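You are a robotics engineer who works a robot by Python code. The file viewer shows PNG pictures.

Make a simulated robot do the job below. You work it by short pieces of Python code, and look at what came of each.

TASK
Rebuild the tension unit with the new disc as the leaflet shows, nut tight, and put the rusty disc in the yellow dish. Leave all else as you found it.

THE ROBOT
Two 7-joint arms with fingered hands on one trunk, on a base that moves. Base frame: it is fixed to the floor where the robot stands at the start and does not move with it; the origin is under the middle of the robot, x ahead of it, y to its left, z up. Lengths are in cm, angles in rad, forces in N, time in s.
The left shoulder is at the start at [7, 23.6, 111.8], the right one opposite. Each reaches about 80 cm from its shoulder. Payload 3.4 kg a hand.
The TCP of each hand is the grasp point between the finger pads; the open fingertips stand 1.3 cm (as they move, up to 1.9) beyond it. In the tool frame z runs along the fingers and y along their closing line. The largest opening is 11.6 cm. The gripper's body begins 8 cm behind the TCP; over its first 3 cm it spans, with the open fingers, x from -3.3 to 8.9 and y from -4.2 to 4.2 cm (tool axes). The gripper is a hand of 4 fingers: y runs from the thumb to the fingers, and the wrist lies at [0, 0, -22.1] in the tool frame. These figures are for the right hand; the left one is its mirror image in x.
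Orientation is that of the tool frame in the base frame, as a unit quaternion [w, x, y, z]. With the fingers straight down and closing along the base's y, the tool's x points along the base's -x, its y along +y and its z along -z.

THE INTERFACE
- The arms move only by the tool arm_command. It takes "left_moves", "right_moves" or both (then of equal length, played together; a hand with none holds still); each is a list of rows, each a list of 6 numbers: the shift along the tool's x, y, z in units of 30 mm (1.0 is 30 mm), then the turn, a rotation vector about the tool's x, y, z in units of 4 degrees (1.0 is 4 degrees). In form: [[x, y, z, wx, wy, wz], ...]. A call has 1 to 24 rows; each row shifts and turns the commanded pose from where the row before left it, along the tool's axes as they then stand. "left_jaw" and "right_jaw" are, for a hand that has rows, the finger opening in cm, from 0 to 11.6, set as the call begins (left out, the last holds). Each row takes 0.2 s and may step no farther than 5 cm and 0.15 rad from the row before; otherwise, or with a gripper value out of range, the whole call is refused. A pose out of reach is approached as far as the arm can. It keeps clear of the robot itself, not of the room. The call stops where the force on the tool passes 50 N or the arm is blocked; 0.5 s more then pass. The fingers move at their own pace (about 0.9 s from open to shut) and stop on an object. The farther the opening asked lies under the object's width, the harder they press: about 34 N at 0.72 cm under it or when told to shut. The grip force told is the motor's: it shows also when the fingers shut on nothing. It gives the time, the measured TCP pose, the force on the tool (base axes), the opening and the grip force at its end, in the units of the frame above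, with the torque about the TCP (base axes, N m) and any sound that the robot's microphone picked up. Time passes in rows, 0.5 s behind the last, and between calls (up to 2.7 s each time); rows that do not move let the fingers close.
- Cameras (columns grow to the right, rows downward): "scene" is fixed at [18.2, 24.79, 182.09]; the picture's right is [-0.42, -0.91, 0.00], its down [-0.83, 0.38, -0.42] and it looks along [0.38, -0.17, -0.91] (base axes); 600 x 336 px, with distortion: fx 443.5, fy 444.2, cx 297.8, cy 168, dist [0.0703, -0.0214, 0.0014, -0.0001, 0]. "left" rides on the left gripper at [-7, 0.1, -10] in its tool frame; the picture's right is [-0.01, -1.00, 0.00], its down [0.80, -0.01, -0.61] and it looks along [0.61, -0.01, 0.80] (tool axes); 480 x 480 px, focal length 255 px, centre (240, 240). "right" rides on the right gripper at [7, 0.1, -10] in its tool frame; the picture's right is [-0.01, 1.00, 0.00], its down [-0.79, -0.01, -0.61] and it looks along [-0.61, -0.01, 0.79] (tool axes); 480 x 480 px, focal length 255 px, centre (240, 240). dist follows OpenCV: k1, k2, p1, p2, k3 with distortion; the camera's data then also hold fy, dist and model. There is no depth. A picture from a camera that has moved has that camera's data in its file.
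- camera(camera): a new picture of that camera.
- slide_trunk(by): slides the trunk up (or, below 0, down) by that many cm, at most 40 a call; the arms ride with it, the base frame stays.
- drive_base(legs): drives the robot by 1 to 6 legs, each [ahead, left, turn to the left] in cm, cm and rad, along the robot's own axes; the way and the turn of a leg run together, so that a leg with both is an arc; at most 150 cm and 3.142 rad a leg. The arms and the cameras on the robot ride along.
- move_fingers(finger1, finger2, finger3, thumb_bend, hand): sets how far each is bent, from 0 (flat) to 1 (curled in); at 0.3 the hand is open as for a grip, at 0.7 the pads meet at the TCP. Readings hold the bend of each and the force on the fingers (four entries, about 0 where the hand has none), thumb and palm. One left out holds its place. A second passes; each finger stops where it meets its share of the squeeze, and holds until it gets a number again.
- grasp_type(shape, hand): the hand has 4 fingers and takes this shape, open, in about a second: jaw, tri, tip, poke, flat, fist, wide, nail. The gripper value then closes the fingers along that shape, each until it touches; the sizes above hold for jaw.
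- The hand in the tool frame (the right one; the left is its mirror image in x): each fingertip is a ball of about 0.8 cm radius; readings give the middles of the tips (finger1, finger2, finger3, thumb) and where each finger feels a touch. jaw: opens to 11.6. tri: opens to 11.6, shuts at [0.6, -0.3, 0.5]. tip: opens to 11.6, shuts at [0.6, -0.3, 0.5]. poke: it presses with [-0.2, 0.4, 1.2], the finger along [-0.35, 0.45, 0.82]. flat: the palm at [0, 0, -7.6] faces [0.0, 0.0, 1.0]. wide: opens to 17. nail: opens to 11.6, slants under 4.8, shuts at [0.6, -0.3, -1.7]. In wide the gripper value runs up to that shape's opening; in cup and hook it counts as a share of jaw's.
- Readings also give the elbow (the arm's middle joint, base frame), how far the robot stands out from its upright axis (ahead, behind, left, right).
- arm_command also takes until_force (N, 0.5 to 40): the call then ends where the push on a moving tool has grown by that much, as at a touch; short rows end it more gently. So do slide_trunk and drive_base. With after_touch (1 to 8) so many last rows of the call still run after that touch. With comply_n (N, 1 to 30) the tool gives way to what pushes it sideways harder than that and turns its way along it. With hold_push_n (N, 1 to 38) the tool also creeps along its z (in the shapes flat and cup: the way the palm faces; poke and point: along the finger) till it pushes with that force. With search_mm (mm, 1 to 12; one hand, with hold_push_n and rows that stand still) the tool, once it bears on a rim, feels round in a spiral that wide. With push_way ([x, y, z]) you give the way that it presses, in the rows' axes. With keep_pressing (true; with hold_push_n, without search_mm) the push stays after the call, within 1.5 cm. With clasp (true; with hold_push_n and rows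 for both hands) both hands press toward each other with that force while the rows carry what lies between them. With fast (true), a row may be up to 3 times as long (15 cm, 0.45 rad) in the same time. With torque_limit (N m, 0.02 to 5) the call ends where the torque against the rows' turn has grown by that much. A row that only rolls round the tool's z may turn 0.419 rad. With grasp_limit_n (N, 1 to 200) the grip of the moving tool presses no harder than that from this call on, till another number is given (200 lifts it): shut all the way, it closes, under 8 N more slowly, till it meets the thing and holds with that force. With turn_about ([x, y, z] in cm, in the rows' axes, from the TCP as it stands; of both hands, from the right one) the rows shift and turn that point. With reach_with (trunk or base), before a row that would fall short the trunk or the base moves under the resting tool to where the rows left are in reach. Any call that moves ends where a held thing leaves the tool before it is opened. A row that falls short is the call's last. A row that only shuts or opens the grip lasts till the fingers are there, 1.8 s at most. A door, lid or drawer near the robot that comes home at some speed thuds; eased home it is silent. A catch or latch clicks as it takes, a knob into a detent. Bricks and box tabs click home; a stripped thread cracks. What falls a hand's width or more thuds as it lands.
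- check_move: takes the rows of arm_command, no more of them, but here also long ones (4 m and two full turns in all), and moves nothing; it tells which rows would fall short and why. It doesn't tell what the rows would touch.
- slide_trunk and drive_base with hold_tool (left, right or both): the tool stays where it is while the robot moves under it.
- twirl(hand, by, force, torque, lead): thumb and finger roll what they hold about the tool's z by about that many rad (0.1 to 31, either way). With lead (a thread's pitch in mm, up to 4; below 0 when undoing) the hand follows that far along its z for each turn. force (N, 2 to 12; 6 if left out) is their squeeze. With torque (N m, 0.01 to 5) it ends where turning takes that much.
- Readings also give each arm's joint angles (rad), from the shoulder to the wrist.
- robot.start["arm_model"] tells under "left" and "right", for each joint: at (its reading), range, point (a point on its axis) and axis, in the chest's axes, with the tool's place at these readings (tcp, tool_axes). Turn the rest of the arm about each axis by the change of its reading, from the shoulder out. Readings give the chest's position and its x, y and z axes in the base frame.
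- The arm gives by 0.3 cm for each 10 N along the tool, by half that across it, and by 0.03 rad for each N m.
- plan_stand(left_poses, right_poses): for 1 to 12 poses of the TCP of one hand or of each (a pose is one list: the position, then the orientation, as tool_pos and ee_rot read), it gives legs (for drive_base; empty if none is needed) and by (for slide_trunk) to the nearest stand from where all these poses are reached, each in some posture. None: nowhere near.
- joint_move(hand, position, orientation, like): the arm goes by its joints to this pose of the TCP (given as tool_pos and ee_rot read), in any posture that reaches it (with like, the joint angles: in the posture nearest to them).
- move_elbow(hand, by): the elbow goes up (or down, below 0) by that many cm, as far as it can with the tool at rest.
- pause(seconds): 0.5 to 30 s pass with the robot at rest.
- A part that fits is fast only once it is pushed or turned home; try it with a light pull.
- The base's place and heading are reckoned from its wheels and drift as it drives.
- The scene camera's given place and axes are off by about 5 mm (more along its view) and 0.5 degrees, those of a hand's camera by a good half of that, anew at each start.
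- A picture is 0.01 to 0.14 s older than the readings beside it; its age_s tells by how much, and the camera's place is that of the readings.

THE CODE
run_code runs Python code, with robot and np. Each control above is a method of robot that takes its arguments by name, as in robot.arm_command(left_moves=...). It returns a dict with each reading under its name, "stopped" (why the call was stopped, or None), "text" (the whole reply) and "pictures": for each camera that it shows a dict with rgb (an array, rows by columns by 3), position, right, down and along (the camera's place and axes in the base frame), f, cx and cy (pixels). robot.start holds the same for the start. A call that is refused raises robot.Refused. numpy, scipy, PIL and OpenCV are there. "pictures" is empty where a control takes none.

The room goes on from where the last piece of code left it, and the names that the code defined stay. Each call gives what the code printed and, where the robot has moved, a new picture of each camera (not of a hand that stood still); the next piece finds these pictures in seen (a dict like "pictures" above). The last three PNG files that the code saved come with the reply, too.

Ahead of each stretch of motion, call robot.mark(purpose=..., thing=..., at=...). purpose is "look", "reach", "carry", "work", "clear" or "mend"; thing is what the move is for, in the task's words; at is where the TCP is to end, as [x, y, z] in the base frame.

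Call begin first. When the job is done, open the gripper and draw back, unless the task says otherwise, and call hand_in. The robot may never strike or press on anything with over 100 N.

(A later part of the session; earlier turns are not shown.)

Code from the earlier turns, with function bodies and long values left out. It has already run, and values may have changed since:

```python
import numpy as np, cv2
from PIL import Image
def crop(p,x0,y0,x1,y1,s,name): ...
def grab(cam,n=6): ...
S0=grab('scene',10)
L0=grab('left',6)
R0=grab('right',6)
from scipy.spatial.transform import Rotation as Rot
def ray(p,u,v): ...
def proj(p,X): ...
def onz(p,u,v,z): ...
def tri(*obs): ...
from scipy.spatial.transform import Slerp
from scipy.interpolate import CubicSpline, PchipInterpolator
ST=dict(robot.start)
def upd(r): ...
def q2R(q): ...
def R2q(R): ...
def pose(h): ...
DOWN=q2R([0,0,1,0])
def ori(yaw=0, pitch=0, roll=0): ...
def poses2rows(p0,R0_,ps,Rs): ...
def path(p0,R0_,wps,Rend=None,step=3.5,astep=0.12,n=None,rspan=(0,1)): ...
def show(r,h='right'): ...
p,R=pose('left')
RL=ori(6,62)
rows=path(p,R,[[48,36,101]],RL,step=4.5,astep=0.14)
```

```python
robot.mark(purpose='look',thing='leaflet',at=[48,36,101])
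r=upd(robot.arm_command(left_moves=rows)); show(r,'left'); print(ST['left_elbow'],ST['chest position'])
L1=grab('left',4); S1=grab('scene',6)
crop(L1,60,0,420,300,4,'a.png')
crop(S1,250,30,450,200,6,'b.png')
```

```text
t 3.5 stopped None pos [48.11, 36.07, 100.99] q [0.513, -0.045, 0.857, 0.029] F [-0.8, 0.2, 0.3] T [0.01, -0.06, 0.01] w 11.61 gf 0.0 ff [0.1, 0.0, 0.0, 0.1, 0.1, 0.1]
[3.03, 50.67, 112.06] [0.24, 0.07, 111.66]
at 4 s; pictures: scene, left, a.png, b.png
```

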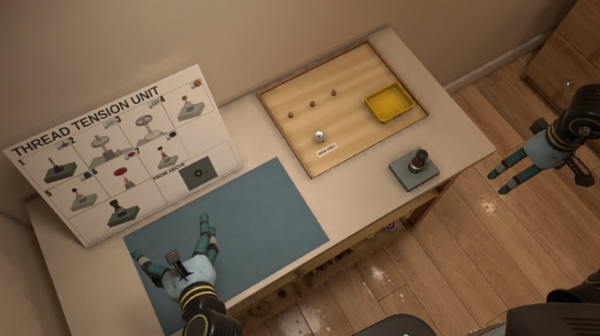

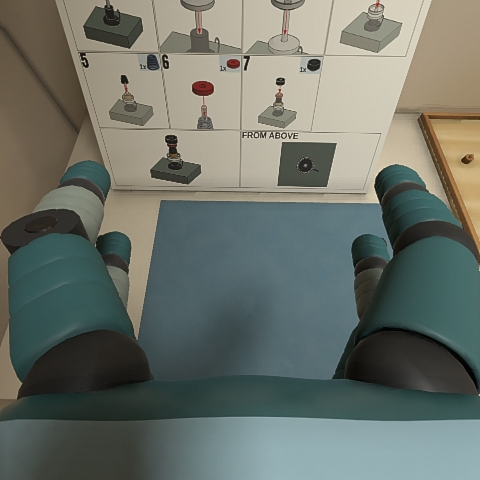

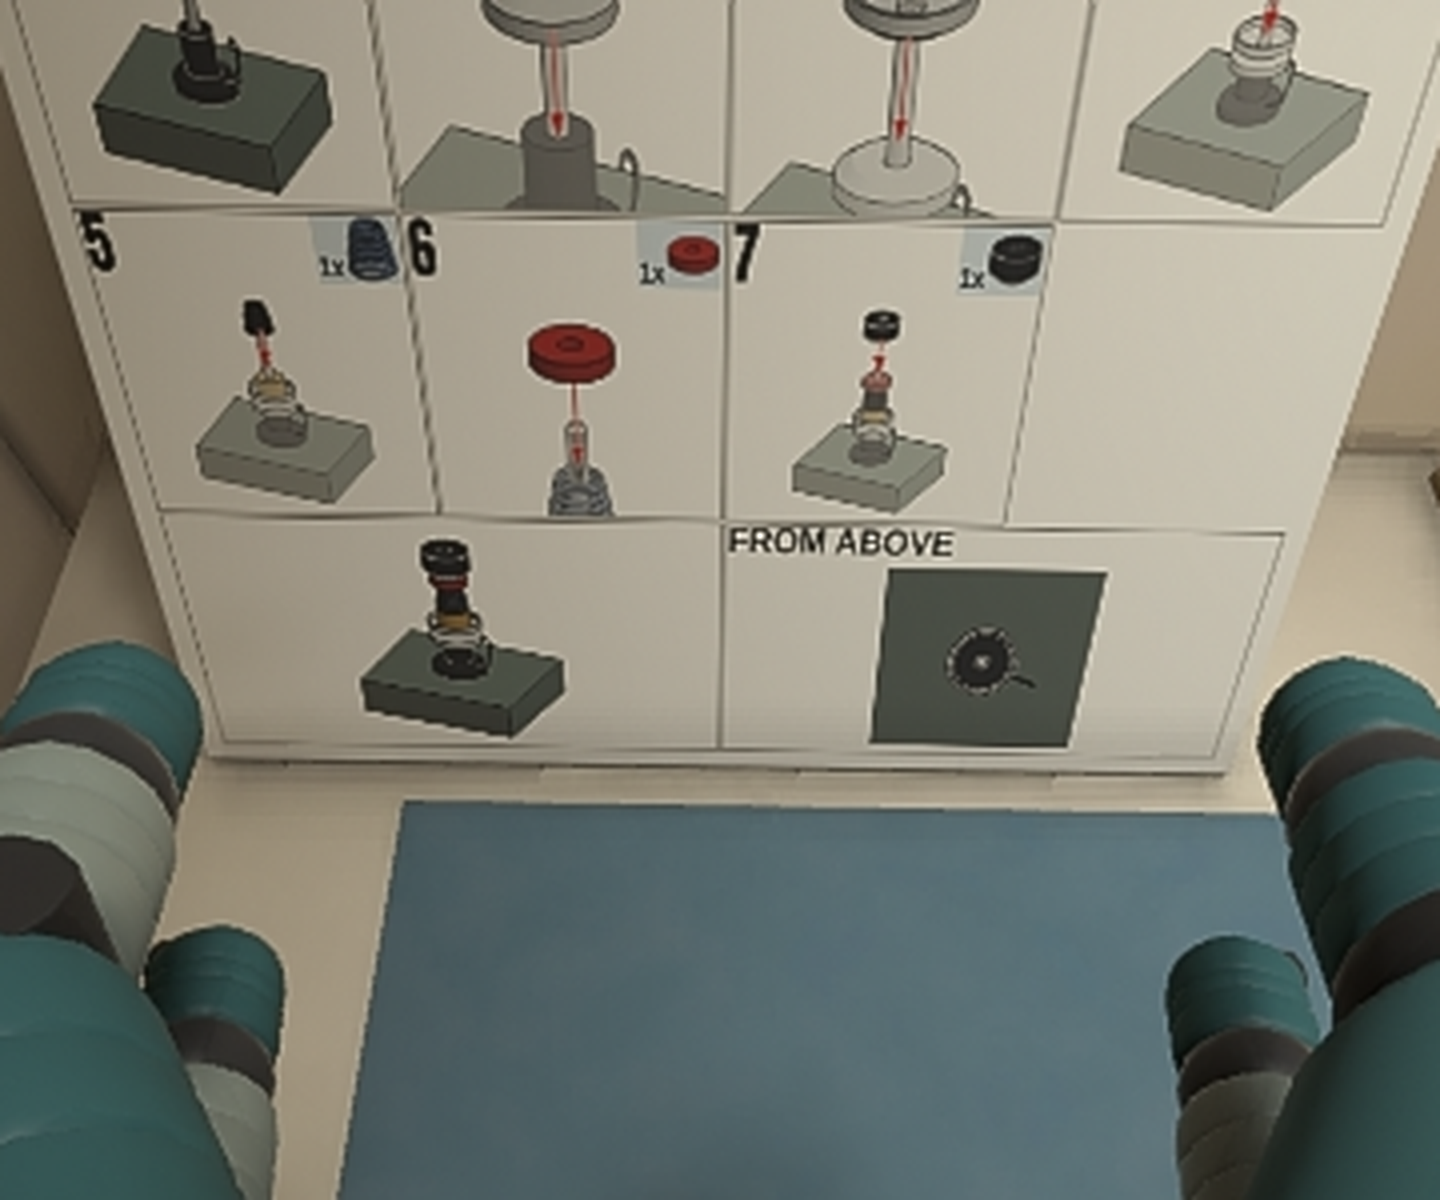

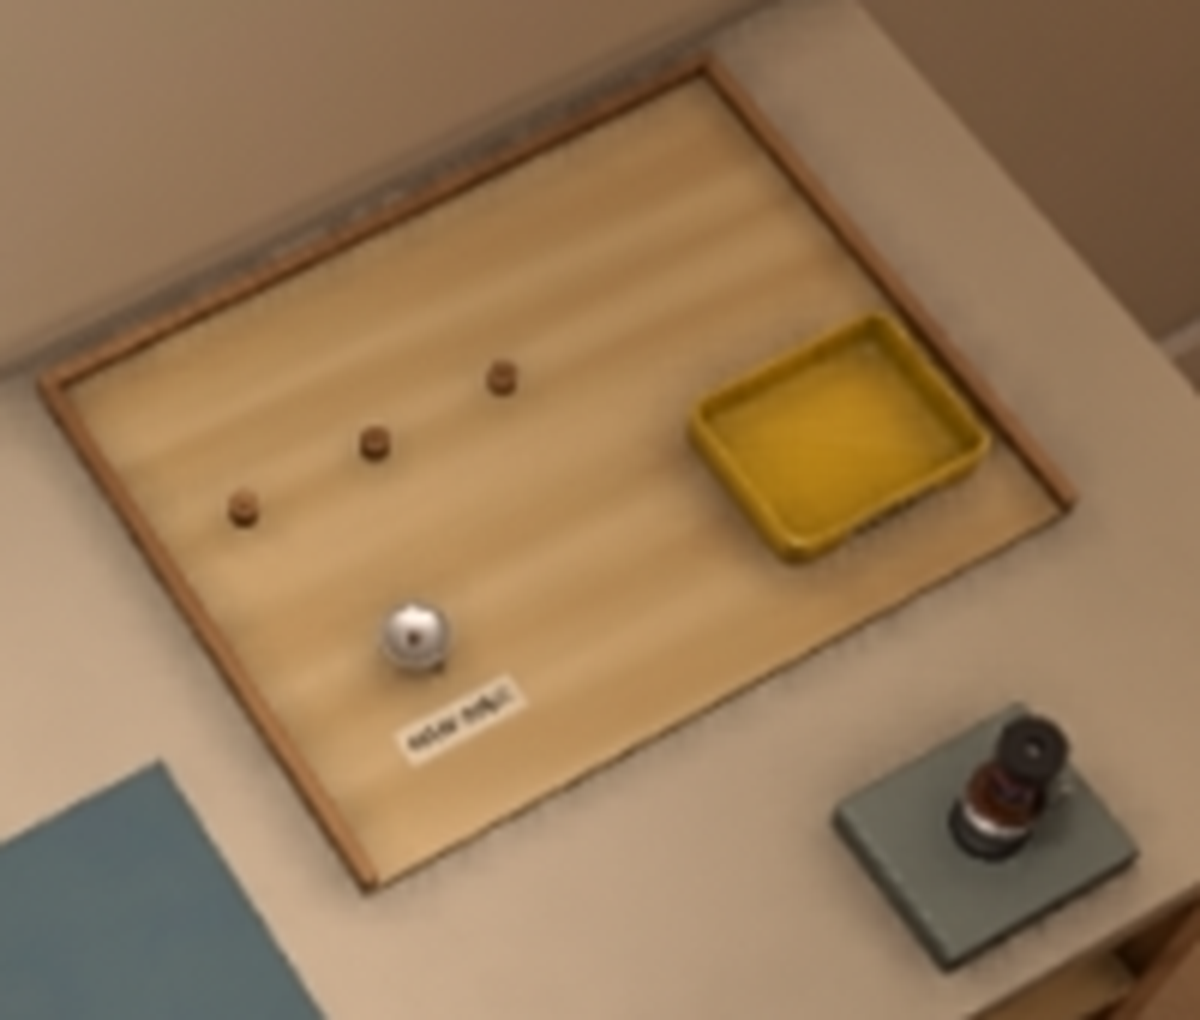

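```python
print('dish',onz(S1,250+840/6,30+435/6,79.5))
qs=R2q(ori(0))
poses=[[49.3,-22.5,81]+qs,[49.3,-22.5,92]+qs,[68.2,-4.2,77]+qs,[68.2,-4.2,86]+qs,[69,-26,79]+qs,[69,-26,88]+qs,[54,-10,75]+qs]
r=robot.plan_stand(right_poses=[[float(a) for a in p] for p in poses]); print(r['text'])
crop(L1,130,0,420,60,5,'a.png')
crop(L1,150,125,350,195,7,'b.png')
crop(S1,305,122,335,152,30,'c.png')
```

```text
dish [ 68.36388691 -25.68142286  79.5       ]
legs: [[7.5, 0.0, 0.0], [0.0, 0.0, 0.524]]
by: 0.0
at 4 s; pictures: scene, a.png, b.png, c.png
```

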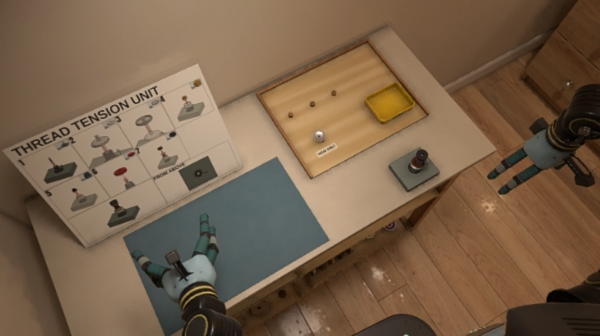

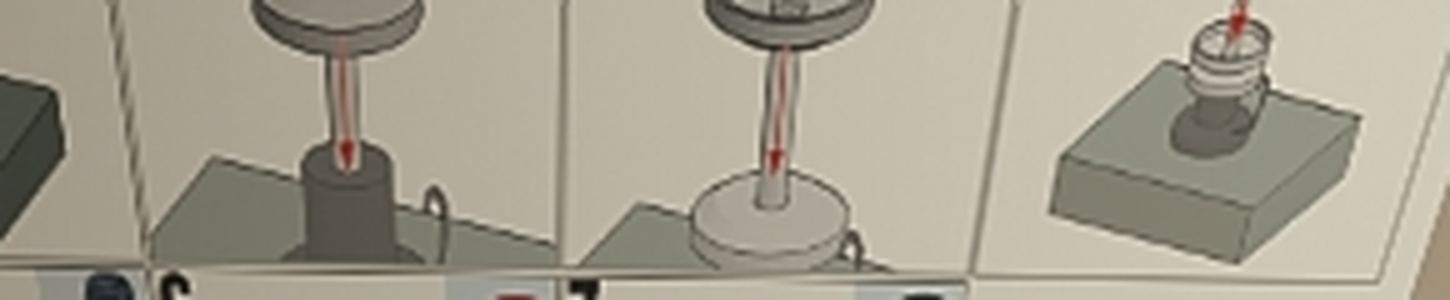

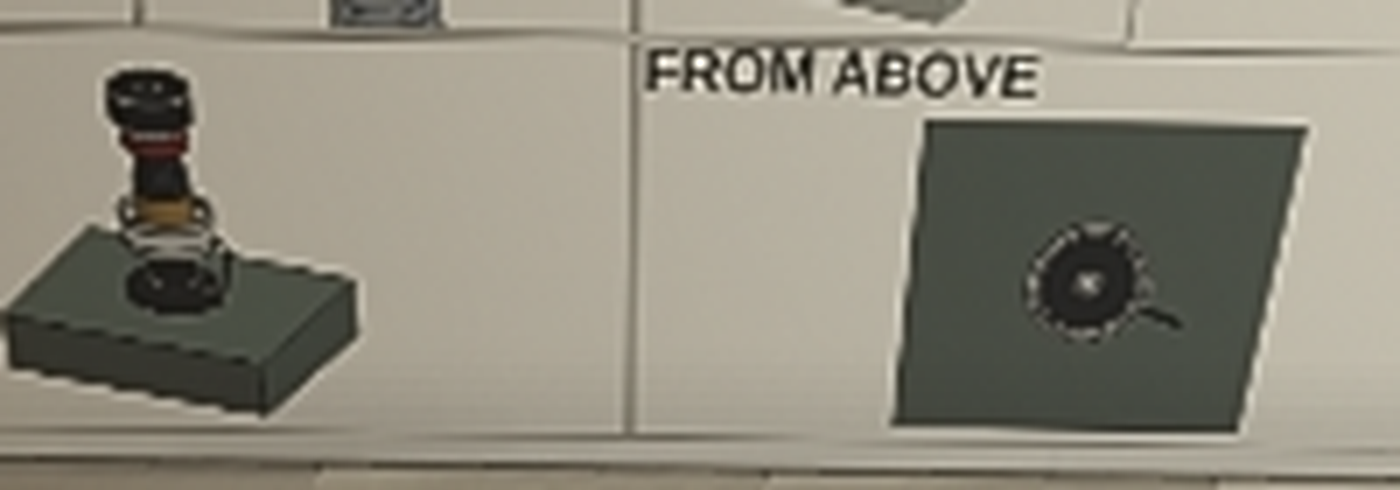

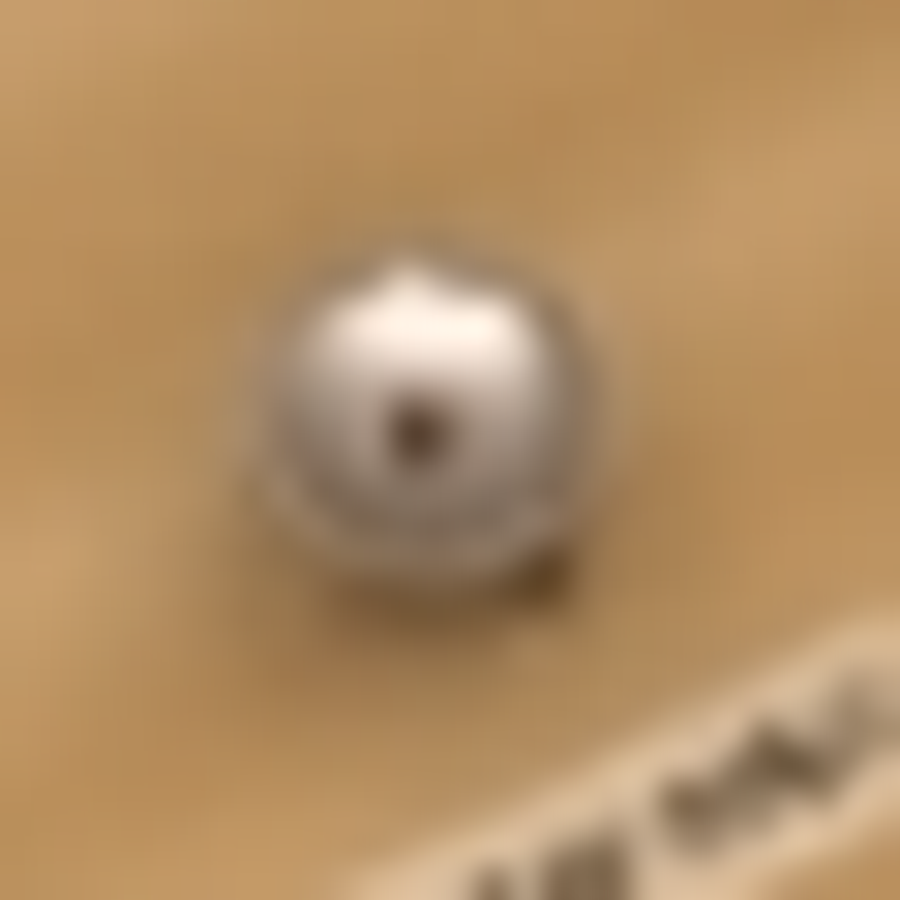

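```python
robot.mark(purpose='reach',thing='tension unit',at=[48,-27.4,98])
r=upd(robot.drive_base(legs=[[11,2.5,0.1]])); show(r); print(ST['robot x, y, heading'],ST['chest position'])
R2=grab('right',4); S2=grab('scene',4)
print({a:b for a,b in R2.items() if a!='rgb'}); print(S2['position'])
crop(R2,160,40,420,320,4,'a.png')
```

```text
t 5.5 stopped None pos [47.66, -27.16, 97.97] q [-0.001, -0.052, 0.999, 0.001] F [-0.3, -0.8, -1.1] T [-0.03, 0.02, 0.0] w 11.61 gf 0.1 ff [0.0, 0.1, 0.0, 0.0, 0.0, 0.0]
[11.01, 3.05, 0.105] [10.91, 3.05, 111.63]
{'position': array([ 40.66, -27.87, 107.97]), 'right': array([-0.0943,  0.9955,  0.0017]), 'down': array([0.7916, 0.0739, 0.6066]), 'along': array([ 0.6038,  0.0585, -0.795 ]), 'f': 254.8, 'cx': 240.0, 'cy': 240.0, 'age_s': 0.075}
[ 18.2   24.79 182.09]
at 6 s; pictures: scene, right, left, a.png
```

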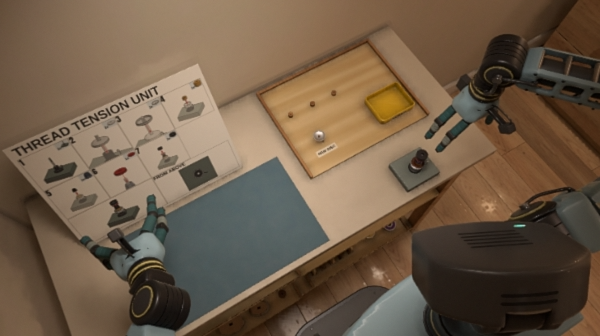

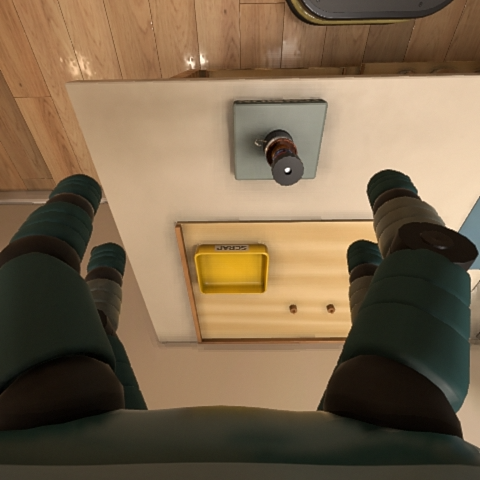

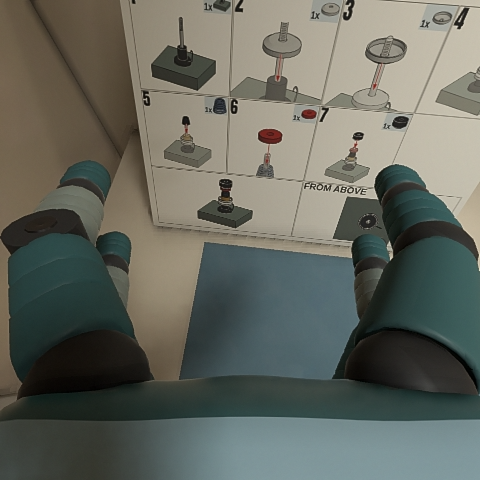

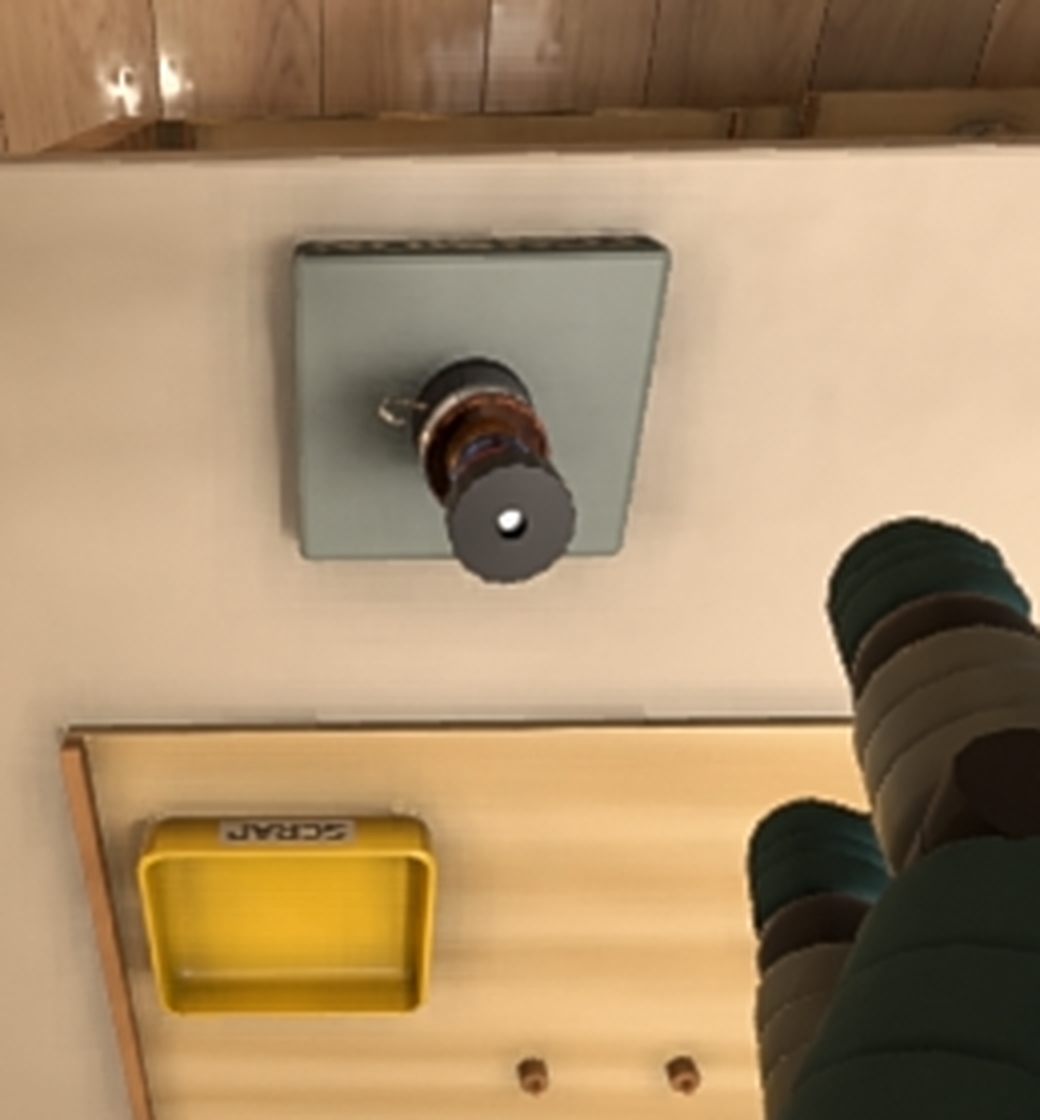

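```python
L2=grab('left',4)
crop(L2,130,0,480,190,4,'a.png')
crop(R2,245,120,315,195,14,'b.png')
print('nut top',tri((R2,160+512/4,40+523/4),(R0,290+518/12,215+769/12)))
print('plate nl',tri((R2,160+668/4,40+252/4),(R0,220+678/5,180+160/5)))
print('plate nr',tri((R2,160+297/4,40+256/4),(R0,220+315/5,180+195/5)))
print('plate fr',tri((R2,160+303/4,40+557/4),(R0,220+320/5,180+417/5)))
print('table nr',tri((R2,66,83),(R0,156.5,210)))
print(ST['right_joint angles'],ST['right_elbow'])
```

```text
nut top (array([ 48.8 , -22.9 ,  86.89]), [0.01, 0.01])
plate nl (array([ 44.43, -18.54,  78.92]), [0.03, 0.03])
plate nr (array([ 45.45, -28.  ,  78.87]), [0.04, 0.04])
plate fr (array([ 53.53, -27.13,  78.95]), [0.01, 0.01])
table nr (array([ 45.55, -45.97,  76.11]), [0.05, 0.05])
[0.251, 1.957, -0.08, 2.267, -1.162, 1.471, 2.18] [23.13, -44.77, 122.05]
at 6 s; pictures: a.png, b.png
```

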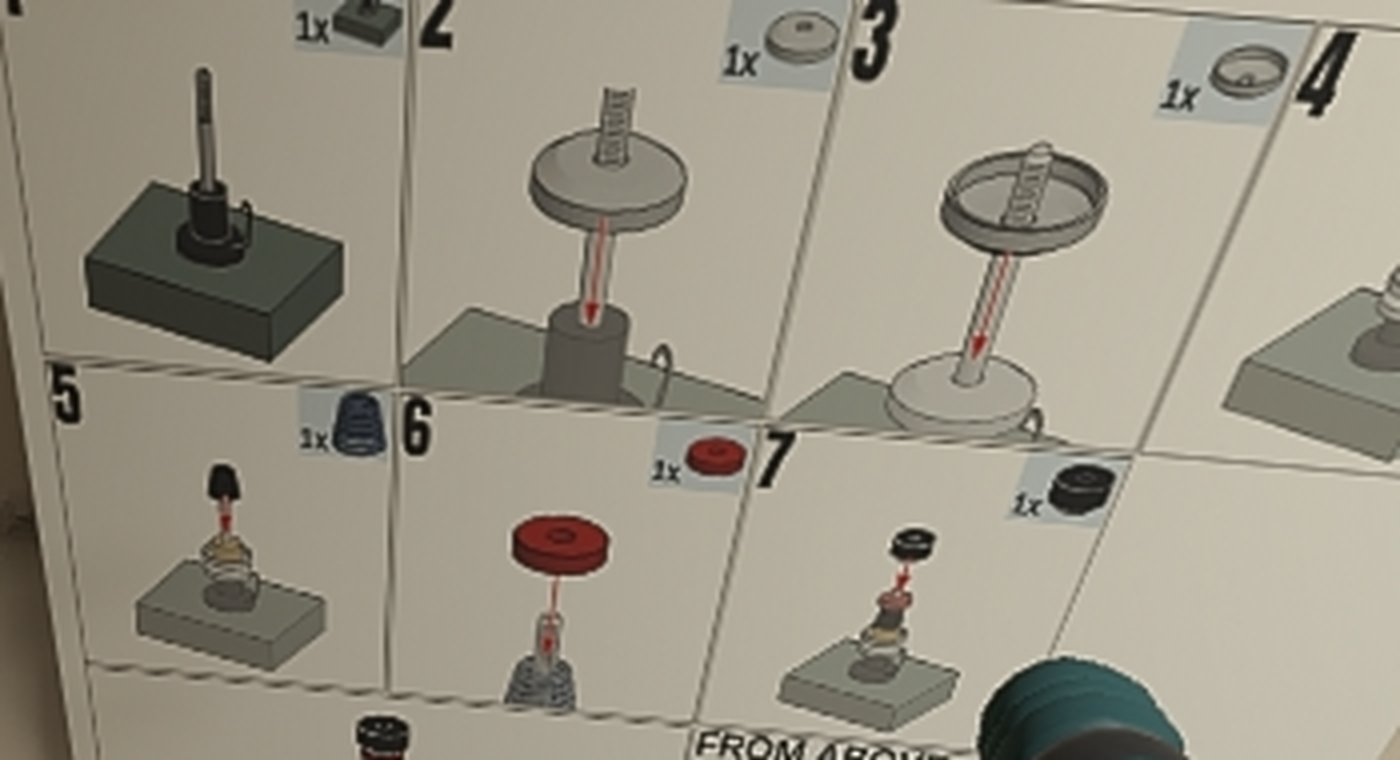

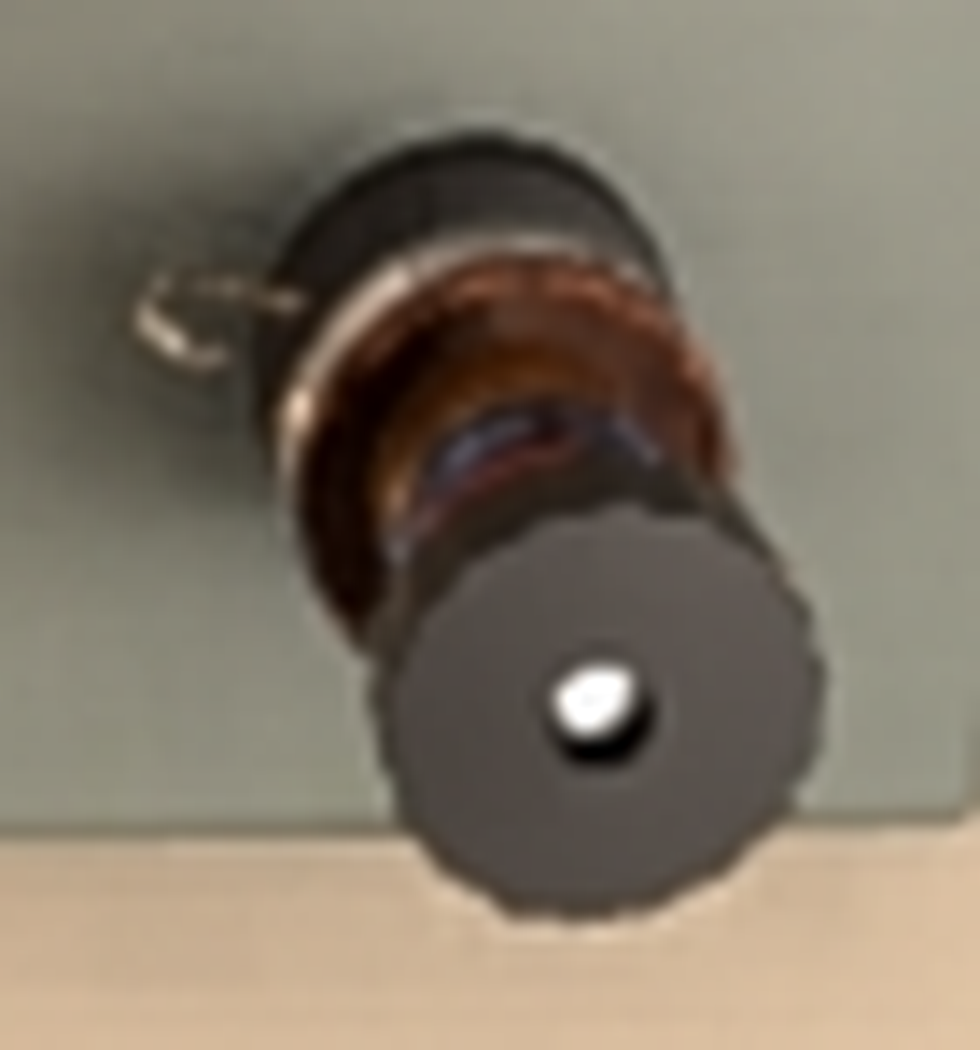

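```python
YAW=36
RW=ori(YAW)
def go(wps,R=None,jaw=None,h='right',step=3.5,astep=0.12,n=None,rspan=(0,1),pad=0,**kw):
    p,Rc=pose(h)
    rows=path(p,Rc,wps,RW if R is None else R,step=step,astep=astep,n=n,rspan=rspan)+[[0]*6]*pad
    a={h+'_moves':rows}
    if jaw is not None: a[h+'_jaw']=jaw
    r=upd(robot.arm_command(**a,**kw)); show(r,h); return r
robot.mark(purpose='reach',thing='nut',at=[48.4,-23.3,90.5])
r=upd(robot.grasp_type(shape='tip',hand='right')); print(ST['right_fingertips'],ST['right_grip_width'])
r=go([[48.4,-23.3,90.5]],jaw=4.6)
print(ST['right_fingertips'],ST['right_bend'],ST['right_joint angles'])
R3=grab('right',4)
crop(R3,140,120,340,320,5,'a.png')
```

```text
[[1.94, 6.55, 0.49], [-1.91, 6.55, 0.52], [-1.95, -6.52, 0.48], [1.95, -6.59, 0.5]] 11.61
t 9.0 stopped None pos [48.22, -23.42, 90.51] q [0.0, -0.307, 0.952, 0.0] F [0.1, -0.8, 0.7] T [0.03, -0.02, -0.01] w 4.62 gf 0.1 ff [0.0, 0.1, 0.1, 0.1, 0.1, 0.0]
[[1.83, 3.15, 0.37], [-1.83, 3.09, 0.42], [-1.9, -3.1, 0.45], [1.89, -3.01, 0.49]] [0.54, 0.54, 0.54, 0.54] [-0.222, 1.944, 0.161, 2.33, -1.349, 1.267, 1.843]
at 9 s; pictures: scene, right, a.png
```

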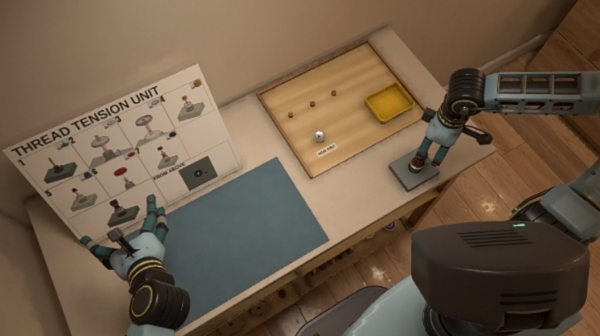

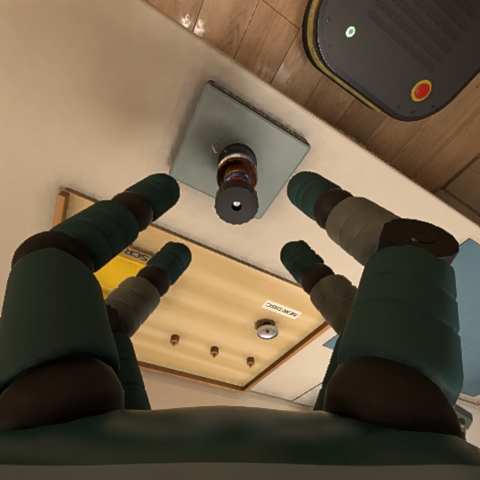

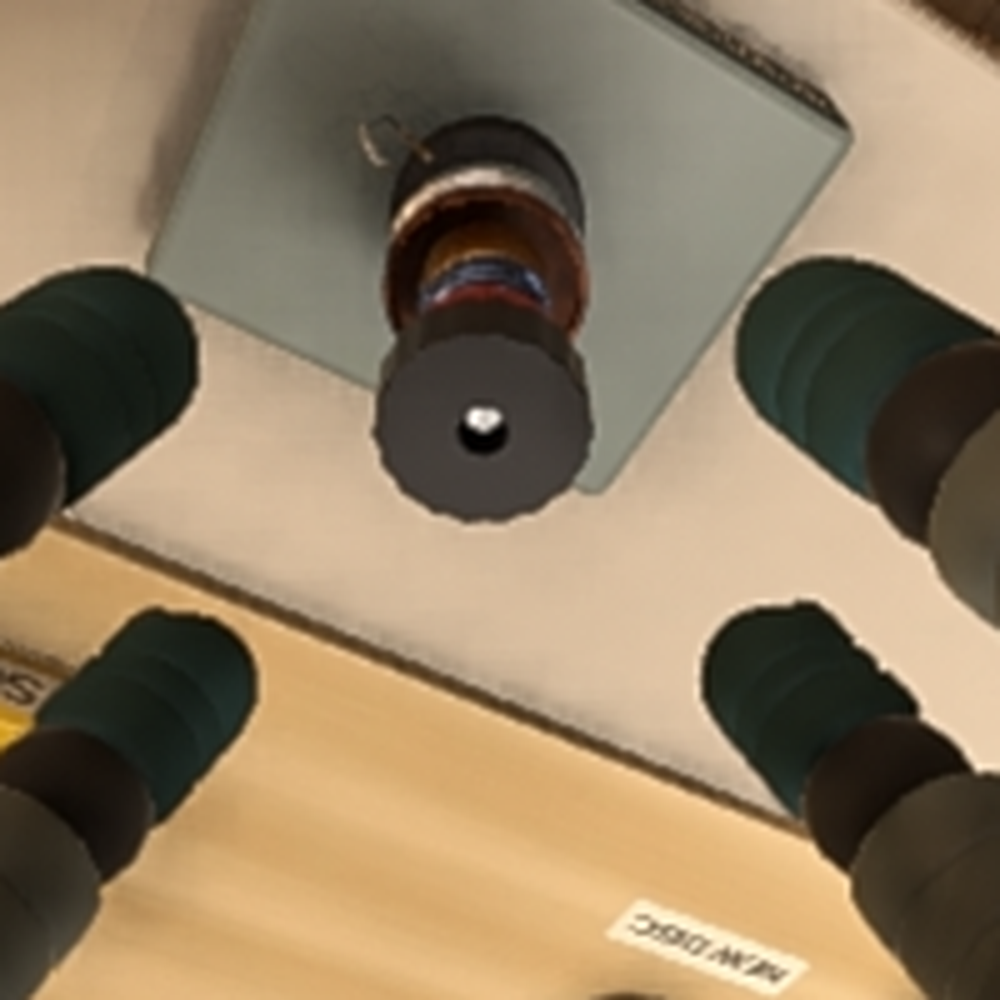

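```python
from scipy.optimize import least_squares
from scipy.ndimage import map_coordinates, gaussian_filter
def tagR(p):
    p['tp'],p['tR']=pose('right'); p['tips']=np.array(ST['right_fingertips']); return p
tagR(R3)
def camtool(p):
    Ri=p['tR'].inv()
    return Ri.apply(p['position']-p['tp']),np.array([Ri.apply(p[k]) for k in('right','down','along')])
C0,A0=camtool(R3); print(C0,A0)
U,_,Vt=np.linalg.svd(A0); A0=U@Vt
def tcam(c):  # camera in tool frame with correction c
    A=Rot.from_rotvec(c[3:6]).apply(A0)
    return dict(position=C0+c[:3],right=A[0],down=A[1],along=A[2],f=254.8,cx=239.5,cy=239.5)
def edge_pts(img,cen,rad,angs,w=7,sign=1):
    g=gaussian_filter(img.astype(float).mean(2),0.5); out=[]
    for a in angs:
        rr=np.arange(rad-w,rad+w,0.1); d=np.array([np.cos(a),np.sin(a)])
        v=map_coordinates(g,[cen[1]+rr*d[1],cen[0]+rr*d[0]],order=3)
        gr=np.gradient(v)*sign; i=np.argmax(gr); out.append(np.r_[cen+rr[i]*d,gr[i]*10])
    return np.array(out)
tips0=np.array([[1.9,6.57,0.5],[-1.9,6.57,0.5],[-1.9,-6.57,0.5],[1.9,-6.57,0.5]])
c=np.zeros(6)
vis=[]
for P_,T in((R2,tips0),(R3,R3['tips'])):
    uv=proj(tcam(c),T); print(uv.round(1))
    im=cv2.resize(P_['rgb'],None,fx=3,fy=3,interpolation=cv2.INTER_CUBIC)
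    for (u,v),t in zip(uv,T):
        d=(t-C0)@A0[2]
        cv2.circle(im,(int(u*3+1),int(v*3+1)),int(0.8/d*254.8*3),(255,0,0),1)
    vis.append(im[450:900])
Image.fromarray(np.vstack(vis)).save('a.png')
crop(R3,245,290,315,350,14,'b.png')
```

```text
[  6.92792268   0.13223977 -10.05      ] [[-0.0083235   0.99991522 -0.0023    ]
 [-0.79452881 -0.00796896 -0.6071    ]
 [-0.60703781 -0.0031228   0.7946    ]]
[[383.6 184.6]
 [359.9 249.9]
 [116.3 251.8]
 [ 90.8 187.1]]
[[307.6 188. ]
 [295.7 250.3]
 [180.3 251.9]
 [169.9 186.7]]
at 9 s; pictures: a.png, b.png
```

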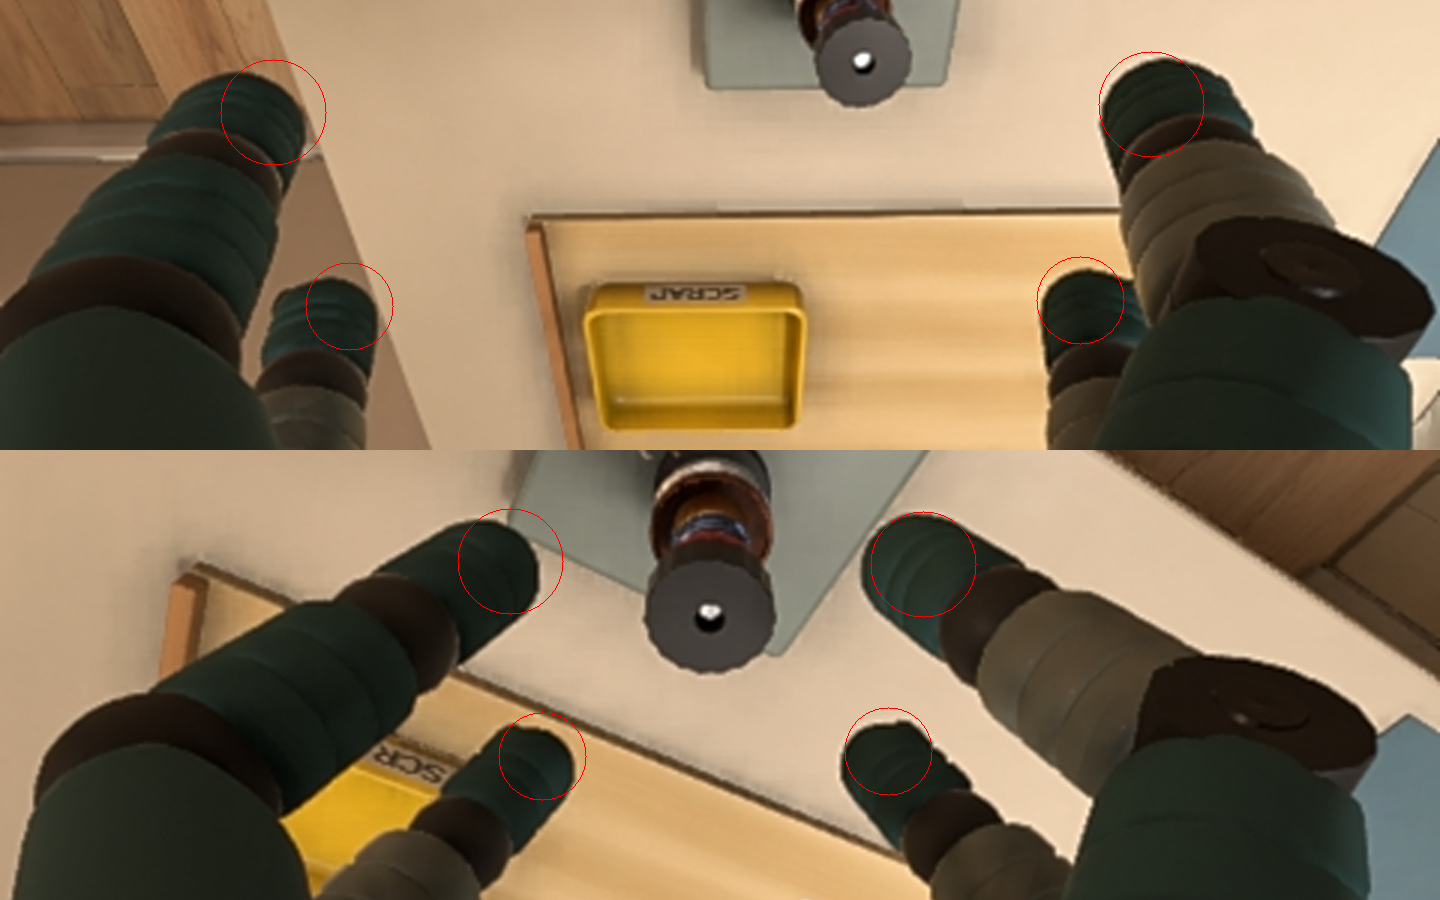

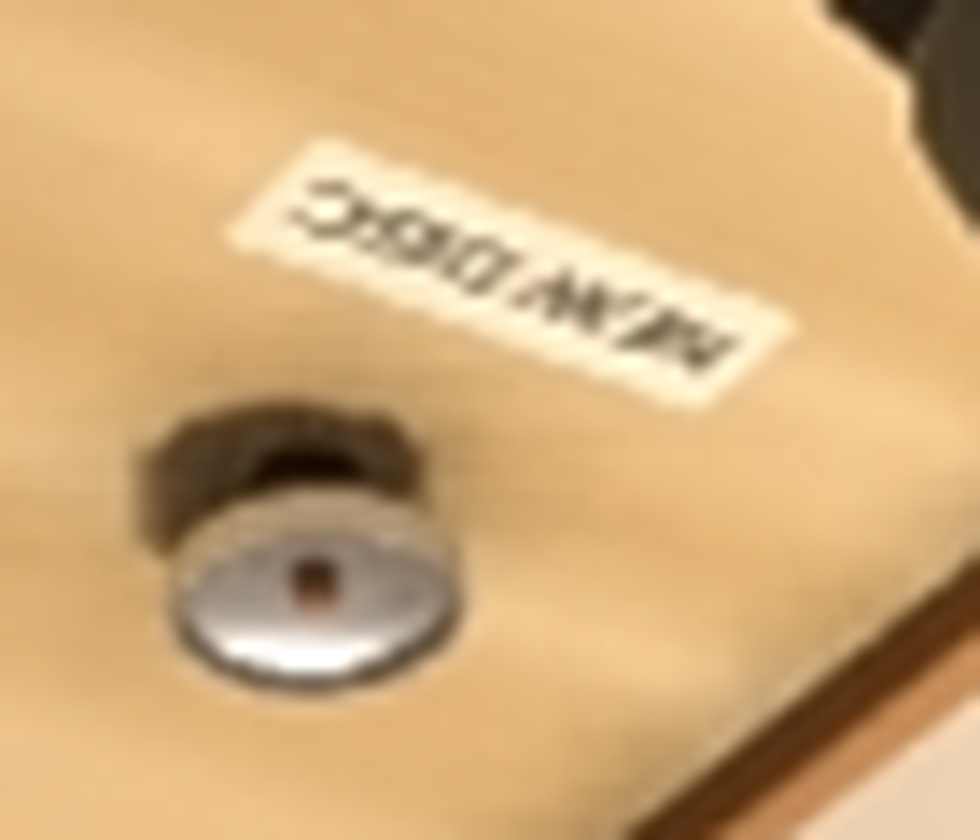

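```python
def pc(p):  # pixel-centre convention
    q=dict(p); q['cx']=239.5; q['cy']=239.5; return q
def circ(c,r,n=72,a0=0,a1=360):
    a=np.radians(np.linspace(a0,a1,n)); return np.array(c)+r*np.stack([np.cos(a),np.sin(a),0*a],1)
def overlay(p,circles,box,s,name,cam=None,gamma=1.0):
    x0,y0,x1,y1=box
    im=p['rgb'][y0:y1,x0:x1]
    if gamma!=1: im=(255*(im/255.)**gamma).astype(np.uint8)
    im=cv2.resize(im,None,fx=s,fy=s,interpolation=cv2.INTER_CUBIC)
    for C in circles:
        uv=(proj(cam or pc(p),C)-[x0,y0]+0.5)*s-0.5
        for u,v in uv: cv2.circle(im,(int(round(u)),int(round(v))),1,(0,255,0),-1)
    if name: Image.fromarray(im).save(name)
    return im
e3=edge_pts(R3['rgb'],np.array([236.3,205.2]),20.5,np.radians(np.arange(-10,191,6)),w=4)
e2=edge_pts(R2['rgb'],np.array([287.3,170.4]),15.5,np.radians(np.arange(-30,185,6)),w=3)
def res(x,sets):
    out=[]
    for P_,e in sets:
        for u,v,_ in e: out.append(np.linalg.norm(onz(pc(P_),u,v,x[2])[:2]-x[:2])-x[3])
    return out
s=least_squares(res,[48.8,-22.9,86.9,1.3],args=([(R3,e3),(R2,e2)],)); print(s.x,np.std(s.fun))
for z in (86.3,86.6,86.9):
  for P_,e in((R3,e3),(R2,e2)):
    s1=least_squares(lambda x:res([x[0],x[1],z,x[2]],[(P_,e)]),[48.8,-22.9,1.3]); print(z,s1.x.round(3),np.std(s1.fun).round(3))
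print(tri((R3,140+484/5,120+428/5),(R0,290+518/12,215+769/12)))
print('plate nl',tri((R2,160+668/4,40+252/4),(R3,140+852/5,120+138/5)))
print('plate fr',tri((R2,160+303/4,40+557/4),(R3,140+148/5,120+276/5)))
print('plate fl',tri((R2,160+621/4,40+554/4),(R3,140+598/5,120+494/5)))
a=overlay(R3,[circ(s.x[:3],s.x[3])],(200,135,275,230),10,None,gamma=0.6)
b=overlay(R2,[circ(s.x[:3],s.x[3])],(245,110,320,205),10,None,gamma=0.6)
Image.fromarray(np.hstack([a,b])).save('a.png')
```

```text
[ 48.85008065 -22.99085151  87.12382234   1.32704673] 0.06136551029224251
86.3 [ 49.308 -22.776   1.397] 0.015
86.3 [ 49.081 -22.76    1.409] 0.021
86.6 [ 49.165 -22.873   1.368] 0.015
86.6 [ 48.965 -22.831   1.389] 0.021
86.9 [ 49.022 -22.969   1.338] 0.014
86.9 [ 48.848 -22.901   1.37 ] 0.02
(array([ 49.07, -22.84,  86.64]), [0.08, 0.08])
plate nl (array([ 44.65, -18.24,  78.  ]), [0.09, 0.09])
plate fr (array([ 52.83, -27.15,  80.53]), [0.01, 0.01])
plate fl (array([ 52.98, -17.28,  78.06]), [0.1, 0.1])
at 9 s; pictures: a.png
```

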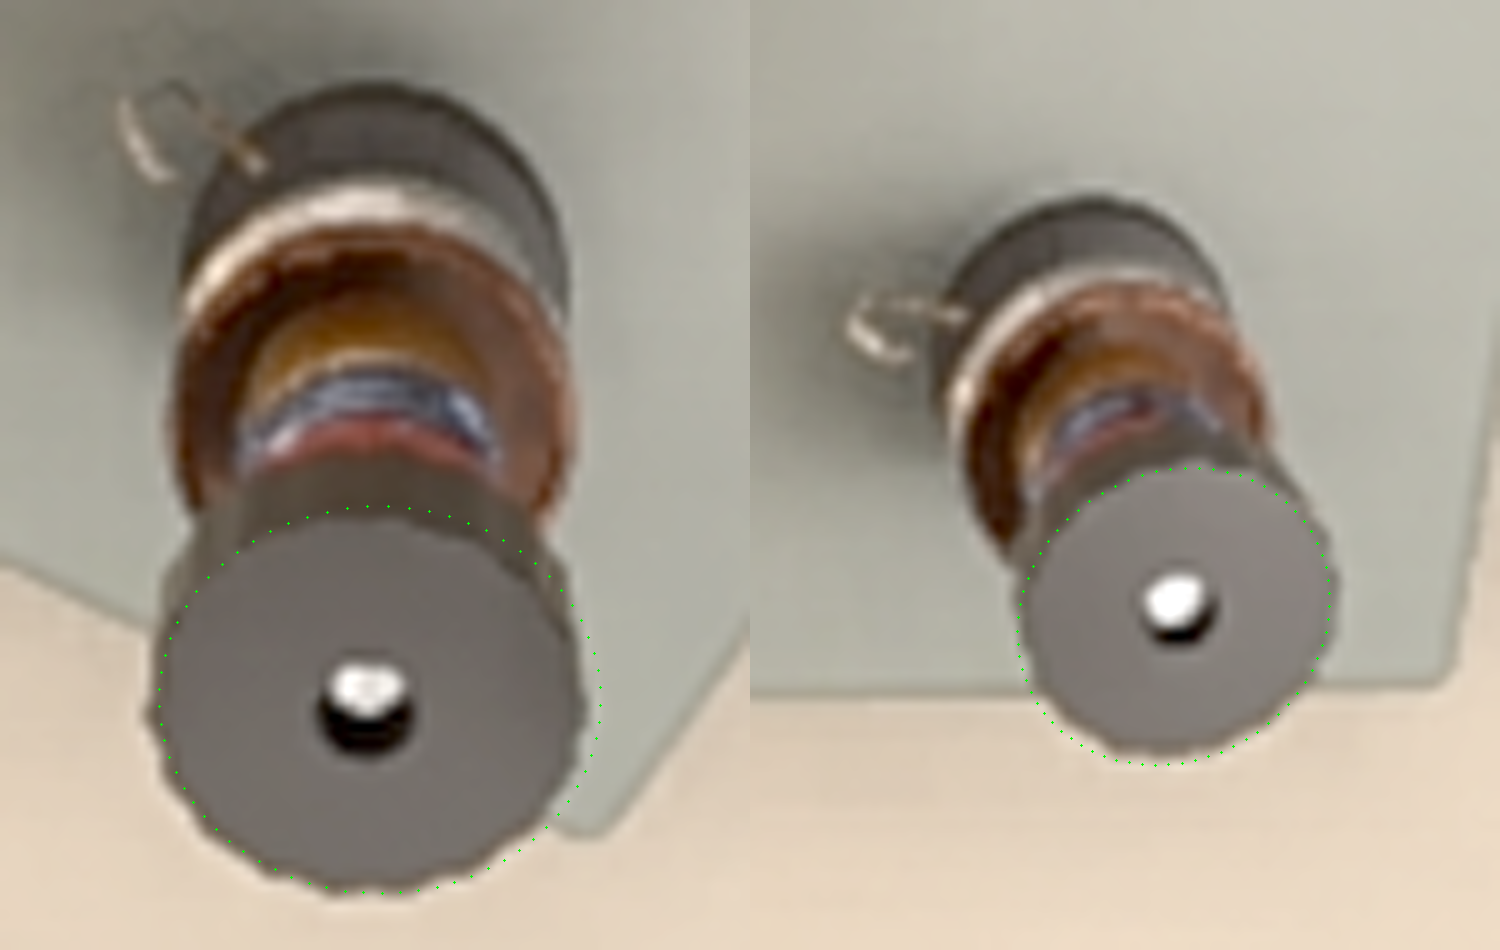

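```python
def tiles(items,s=14,half=12,name='a.png',cols=4,gamma=1.0):
    ims=[]
    for P_,u,v,lab in items:
        u,v=int(round(u)),int(round(v))
        im=cv2.copyMakeBorder(P_['rgb'],half,half,half,half,cv2.BORDER_REPLICATE)[v:v+2*half+1,u:u+2*half+1]
        if gamma!=1: im=(255*(im/255.)**gamma).astype(np.uint8)
        im=cv2.resize(im,None,fx=s,fy=s,interpolation=cv2.INTER_CUBIC); c=int((half+0.5)*s)
        cv2.drawMarker(im,(c,c),(0,255,0),cv2.MARKER_CROSS,s*2,1)
        cv2.putText(im,f'{lab} {u},{v}',(4,16),0,0.55,(255,0,0),2); ims.append(cv2.copyMakeBorder(im,1,1,1,1,cv2.BORDER_CONSTANT))
    while len(ims)%cols: ims.append(ims[0]*0)
    Image.fromarray(np.vstack([np.hstack(ims[i:i+cols]) for i in range(0,len(ims),cols)])).save(name)
tiles([(R0,355,212,'nl'),(R2,327,103,'nl'),(R3,310,147,'nl'),(S1,408,189,'nl'),
       (R0,283,219,'nr'),(R2,234,104,'nr'),(R3,209,83,'nr'),(S1,439,171,'nr'),
       (R0,284,263,'fr'),(R2,236,179,'fr'),(R3,170,175,'fr'),(S1,420,147,'fr'),
       (R0,331,346,'peg'),(R2,293,309,'peg'),(R3,175,340,'peg'),(S1,334,93,'peg')])
tiles([(R0,156,210,'tnr'),(R2,66,83,'tnr'),(R3,63,188,'tray nr'),(S1,497,150,'tnr'),
       (R0,235,291,'tray nr'),(R2,177,223,'tray nr'),(R3,245,390,'tray fl'),(S1,429,113,'tray nr'),
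       (R0,370,24,'base'),(R2,315,178,'fl'),(R3,260,219,'fl'),(S1,389,164,'fl'),
       (R3,214,352,'peg2'),(R2,331,309,'peg2'),(R3,251,362,'peg3'),(S1,312,104,'peg2')],name='b.png')
```

```text
at 9 s; pictures: a.png, b.png
```

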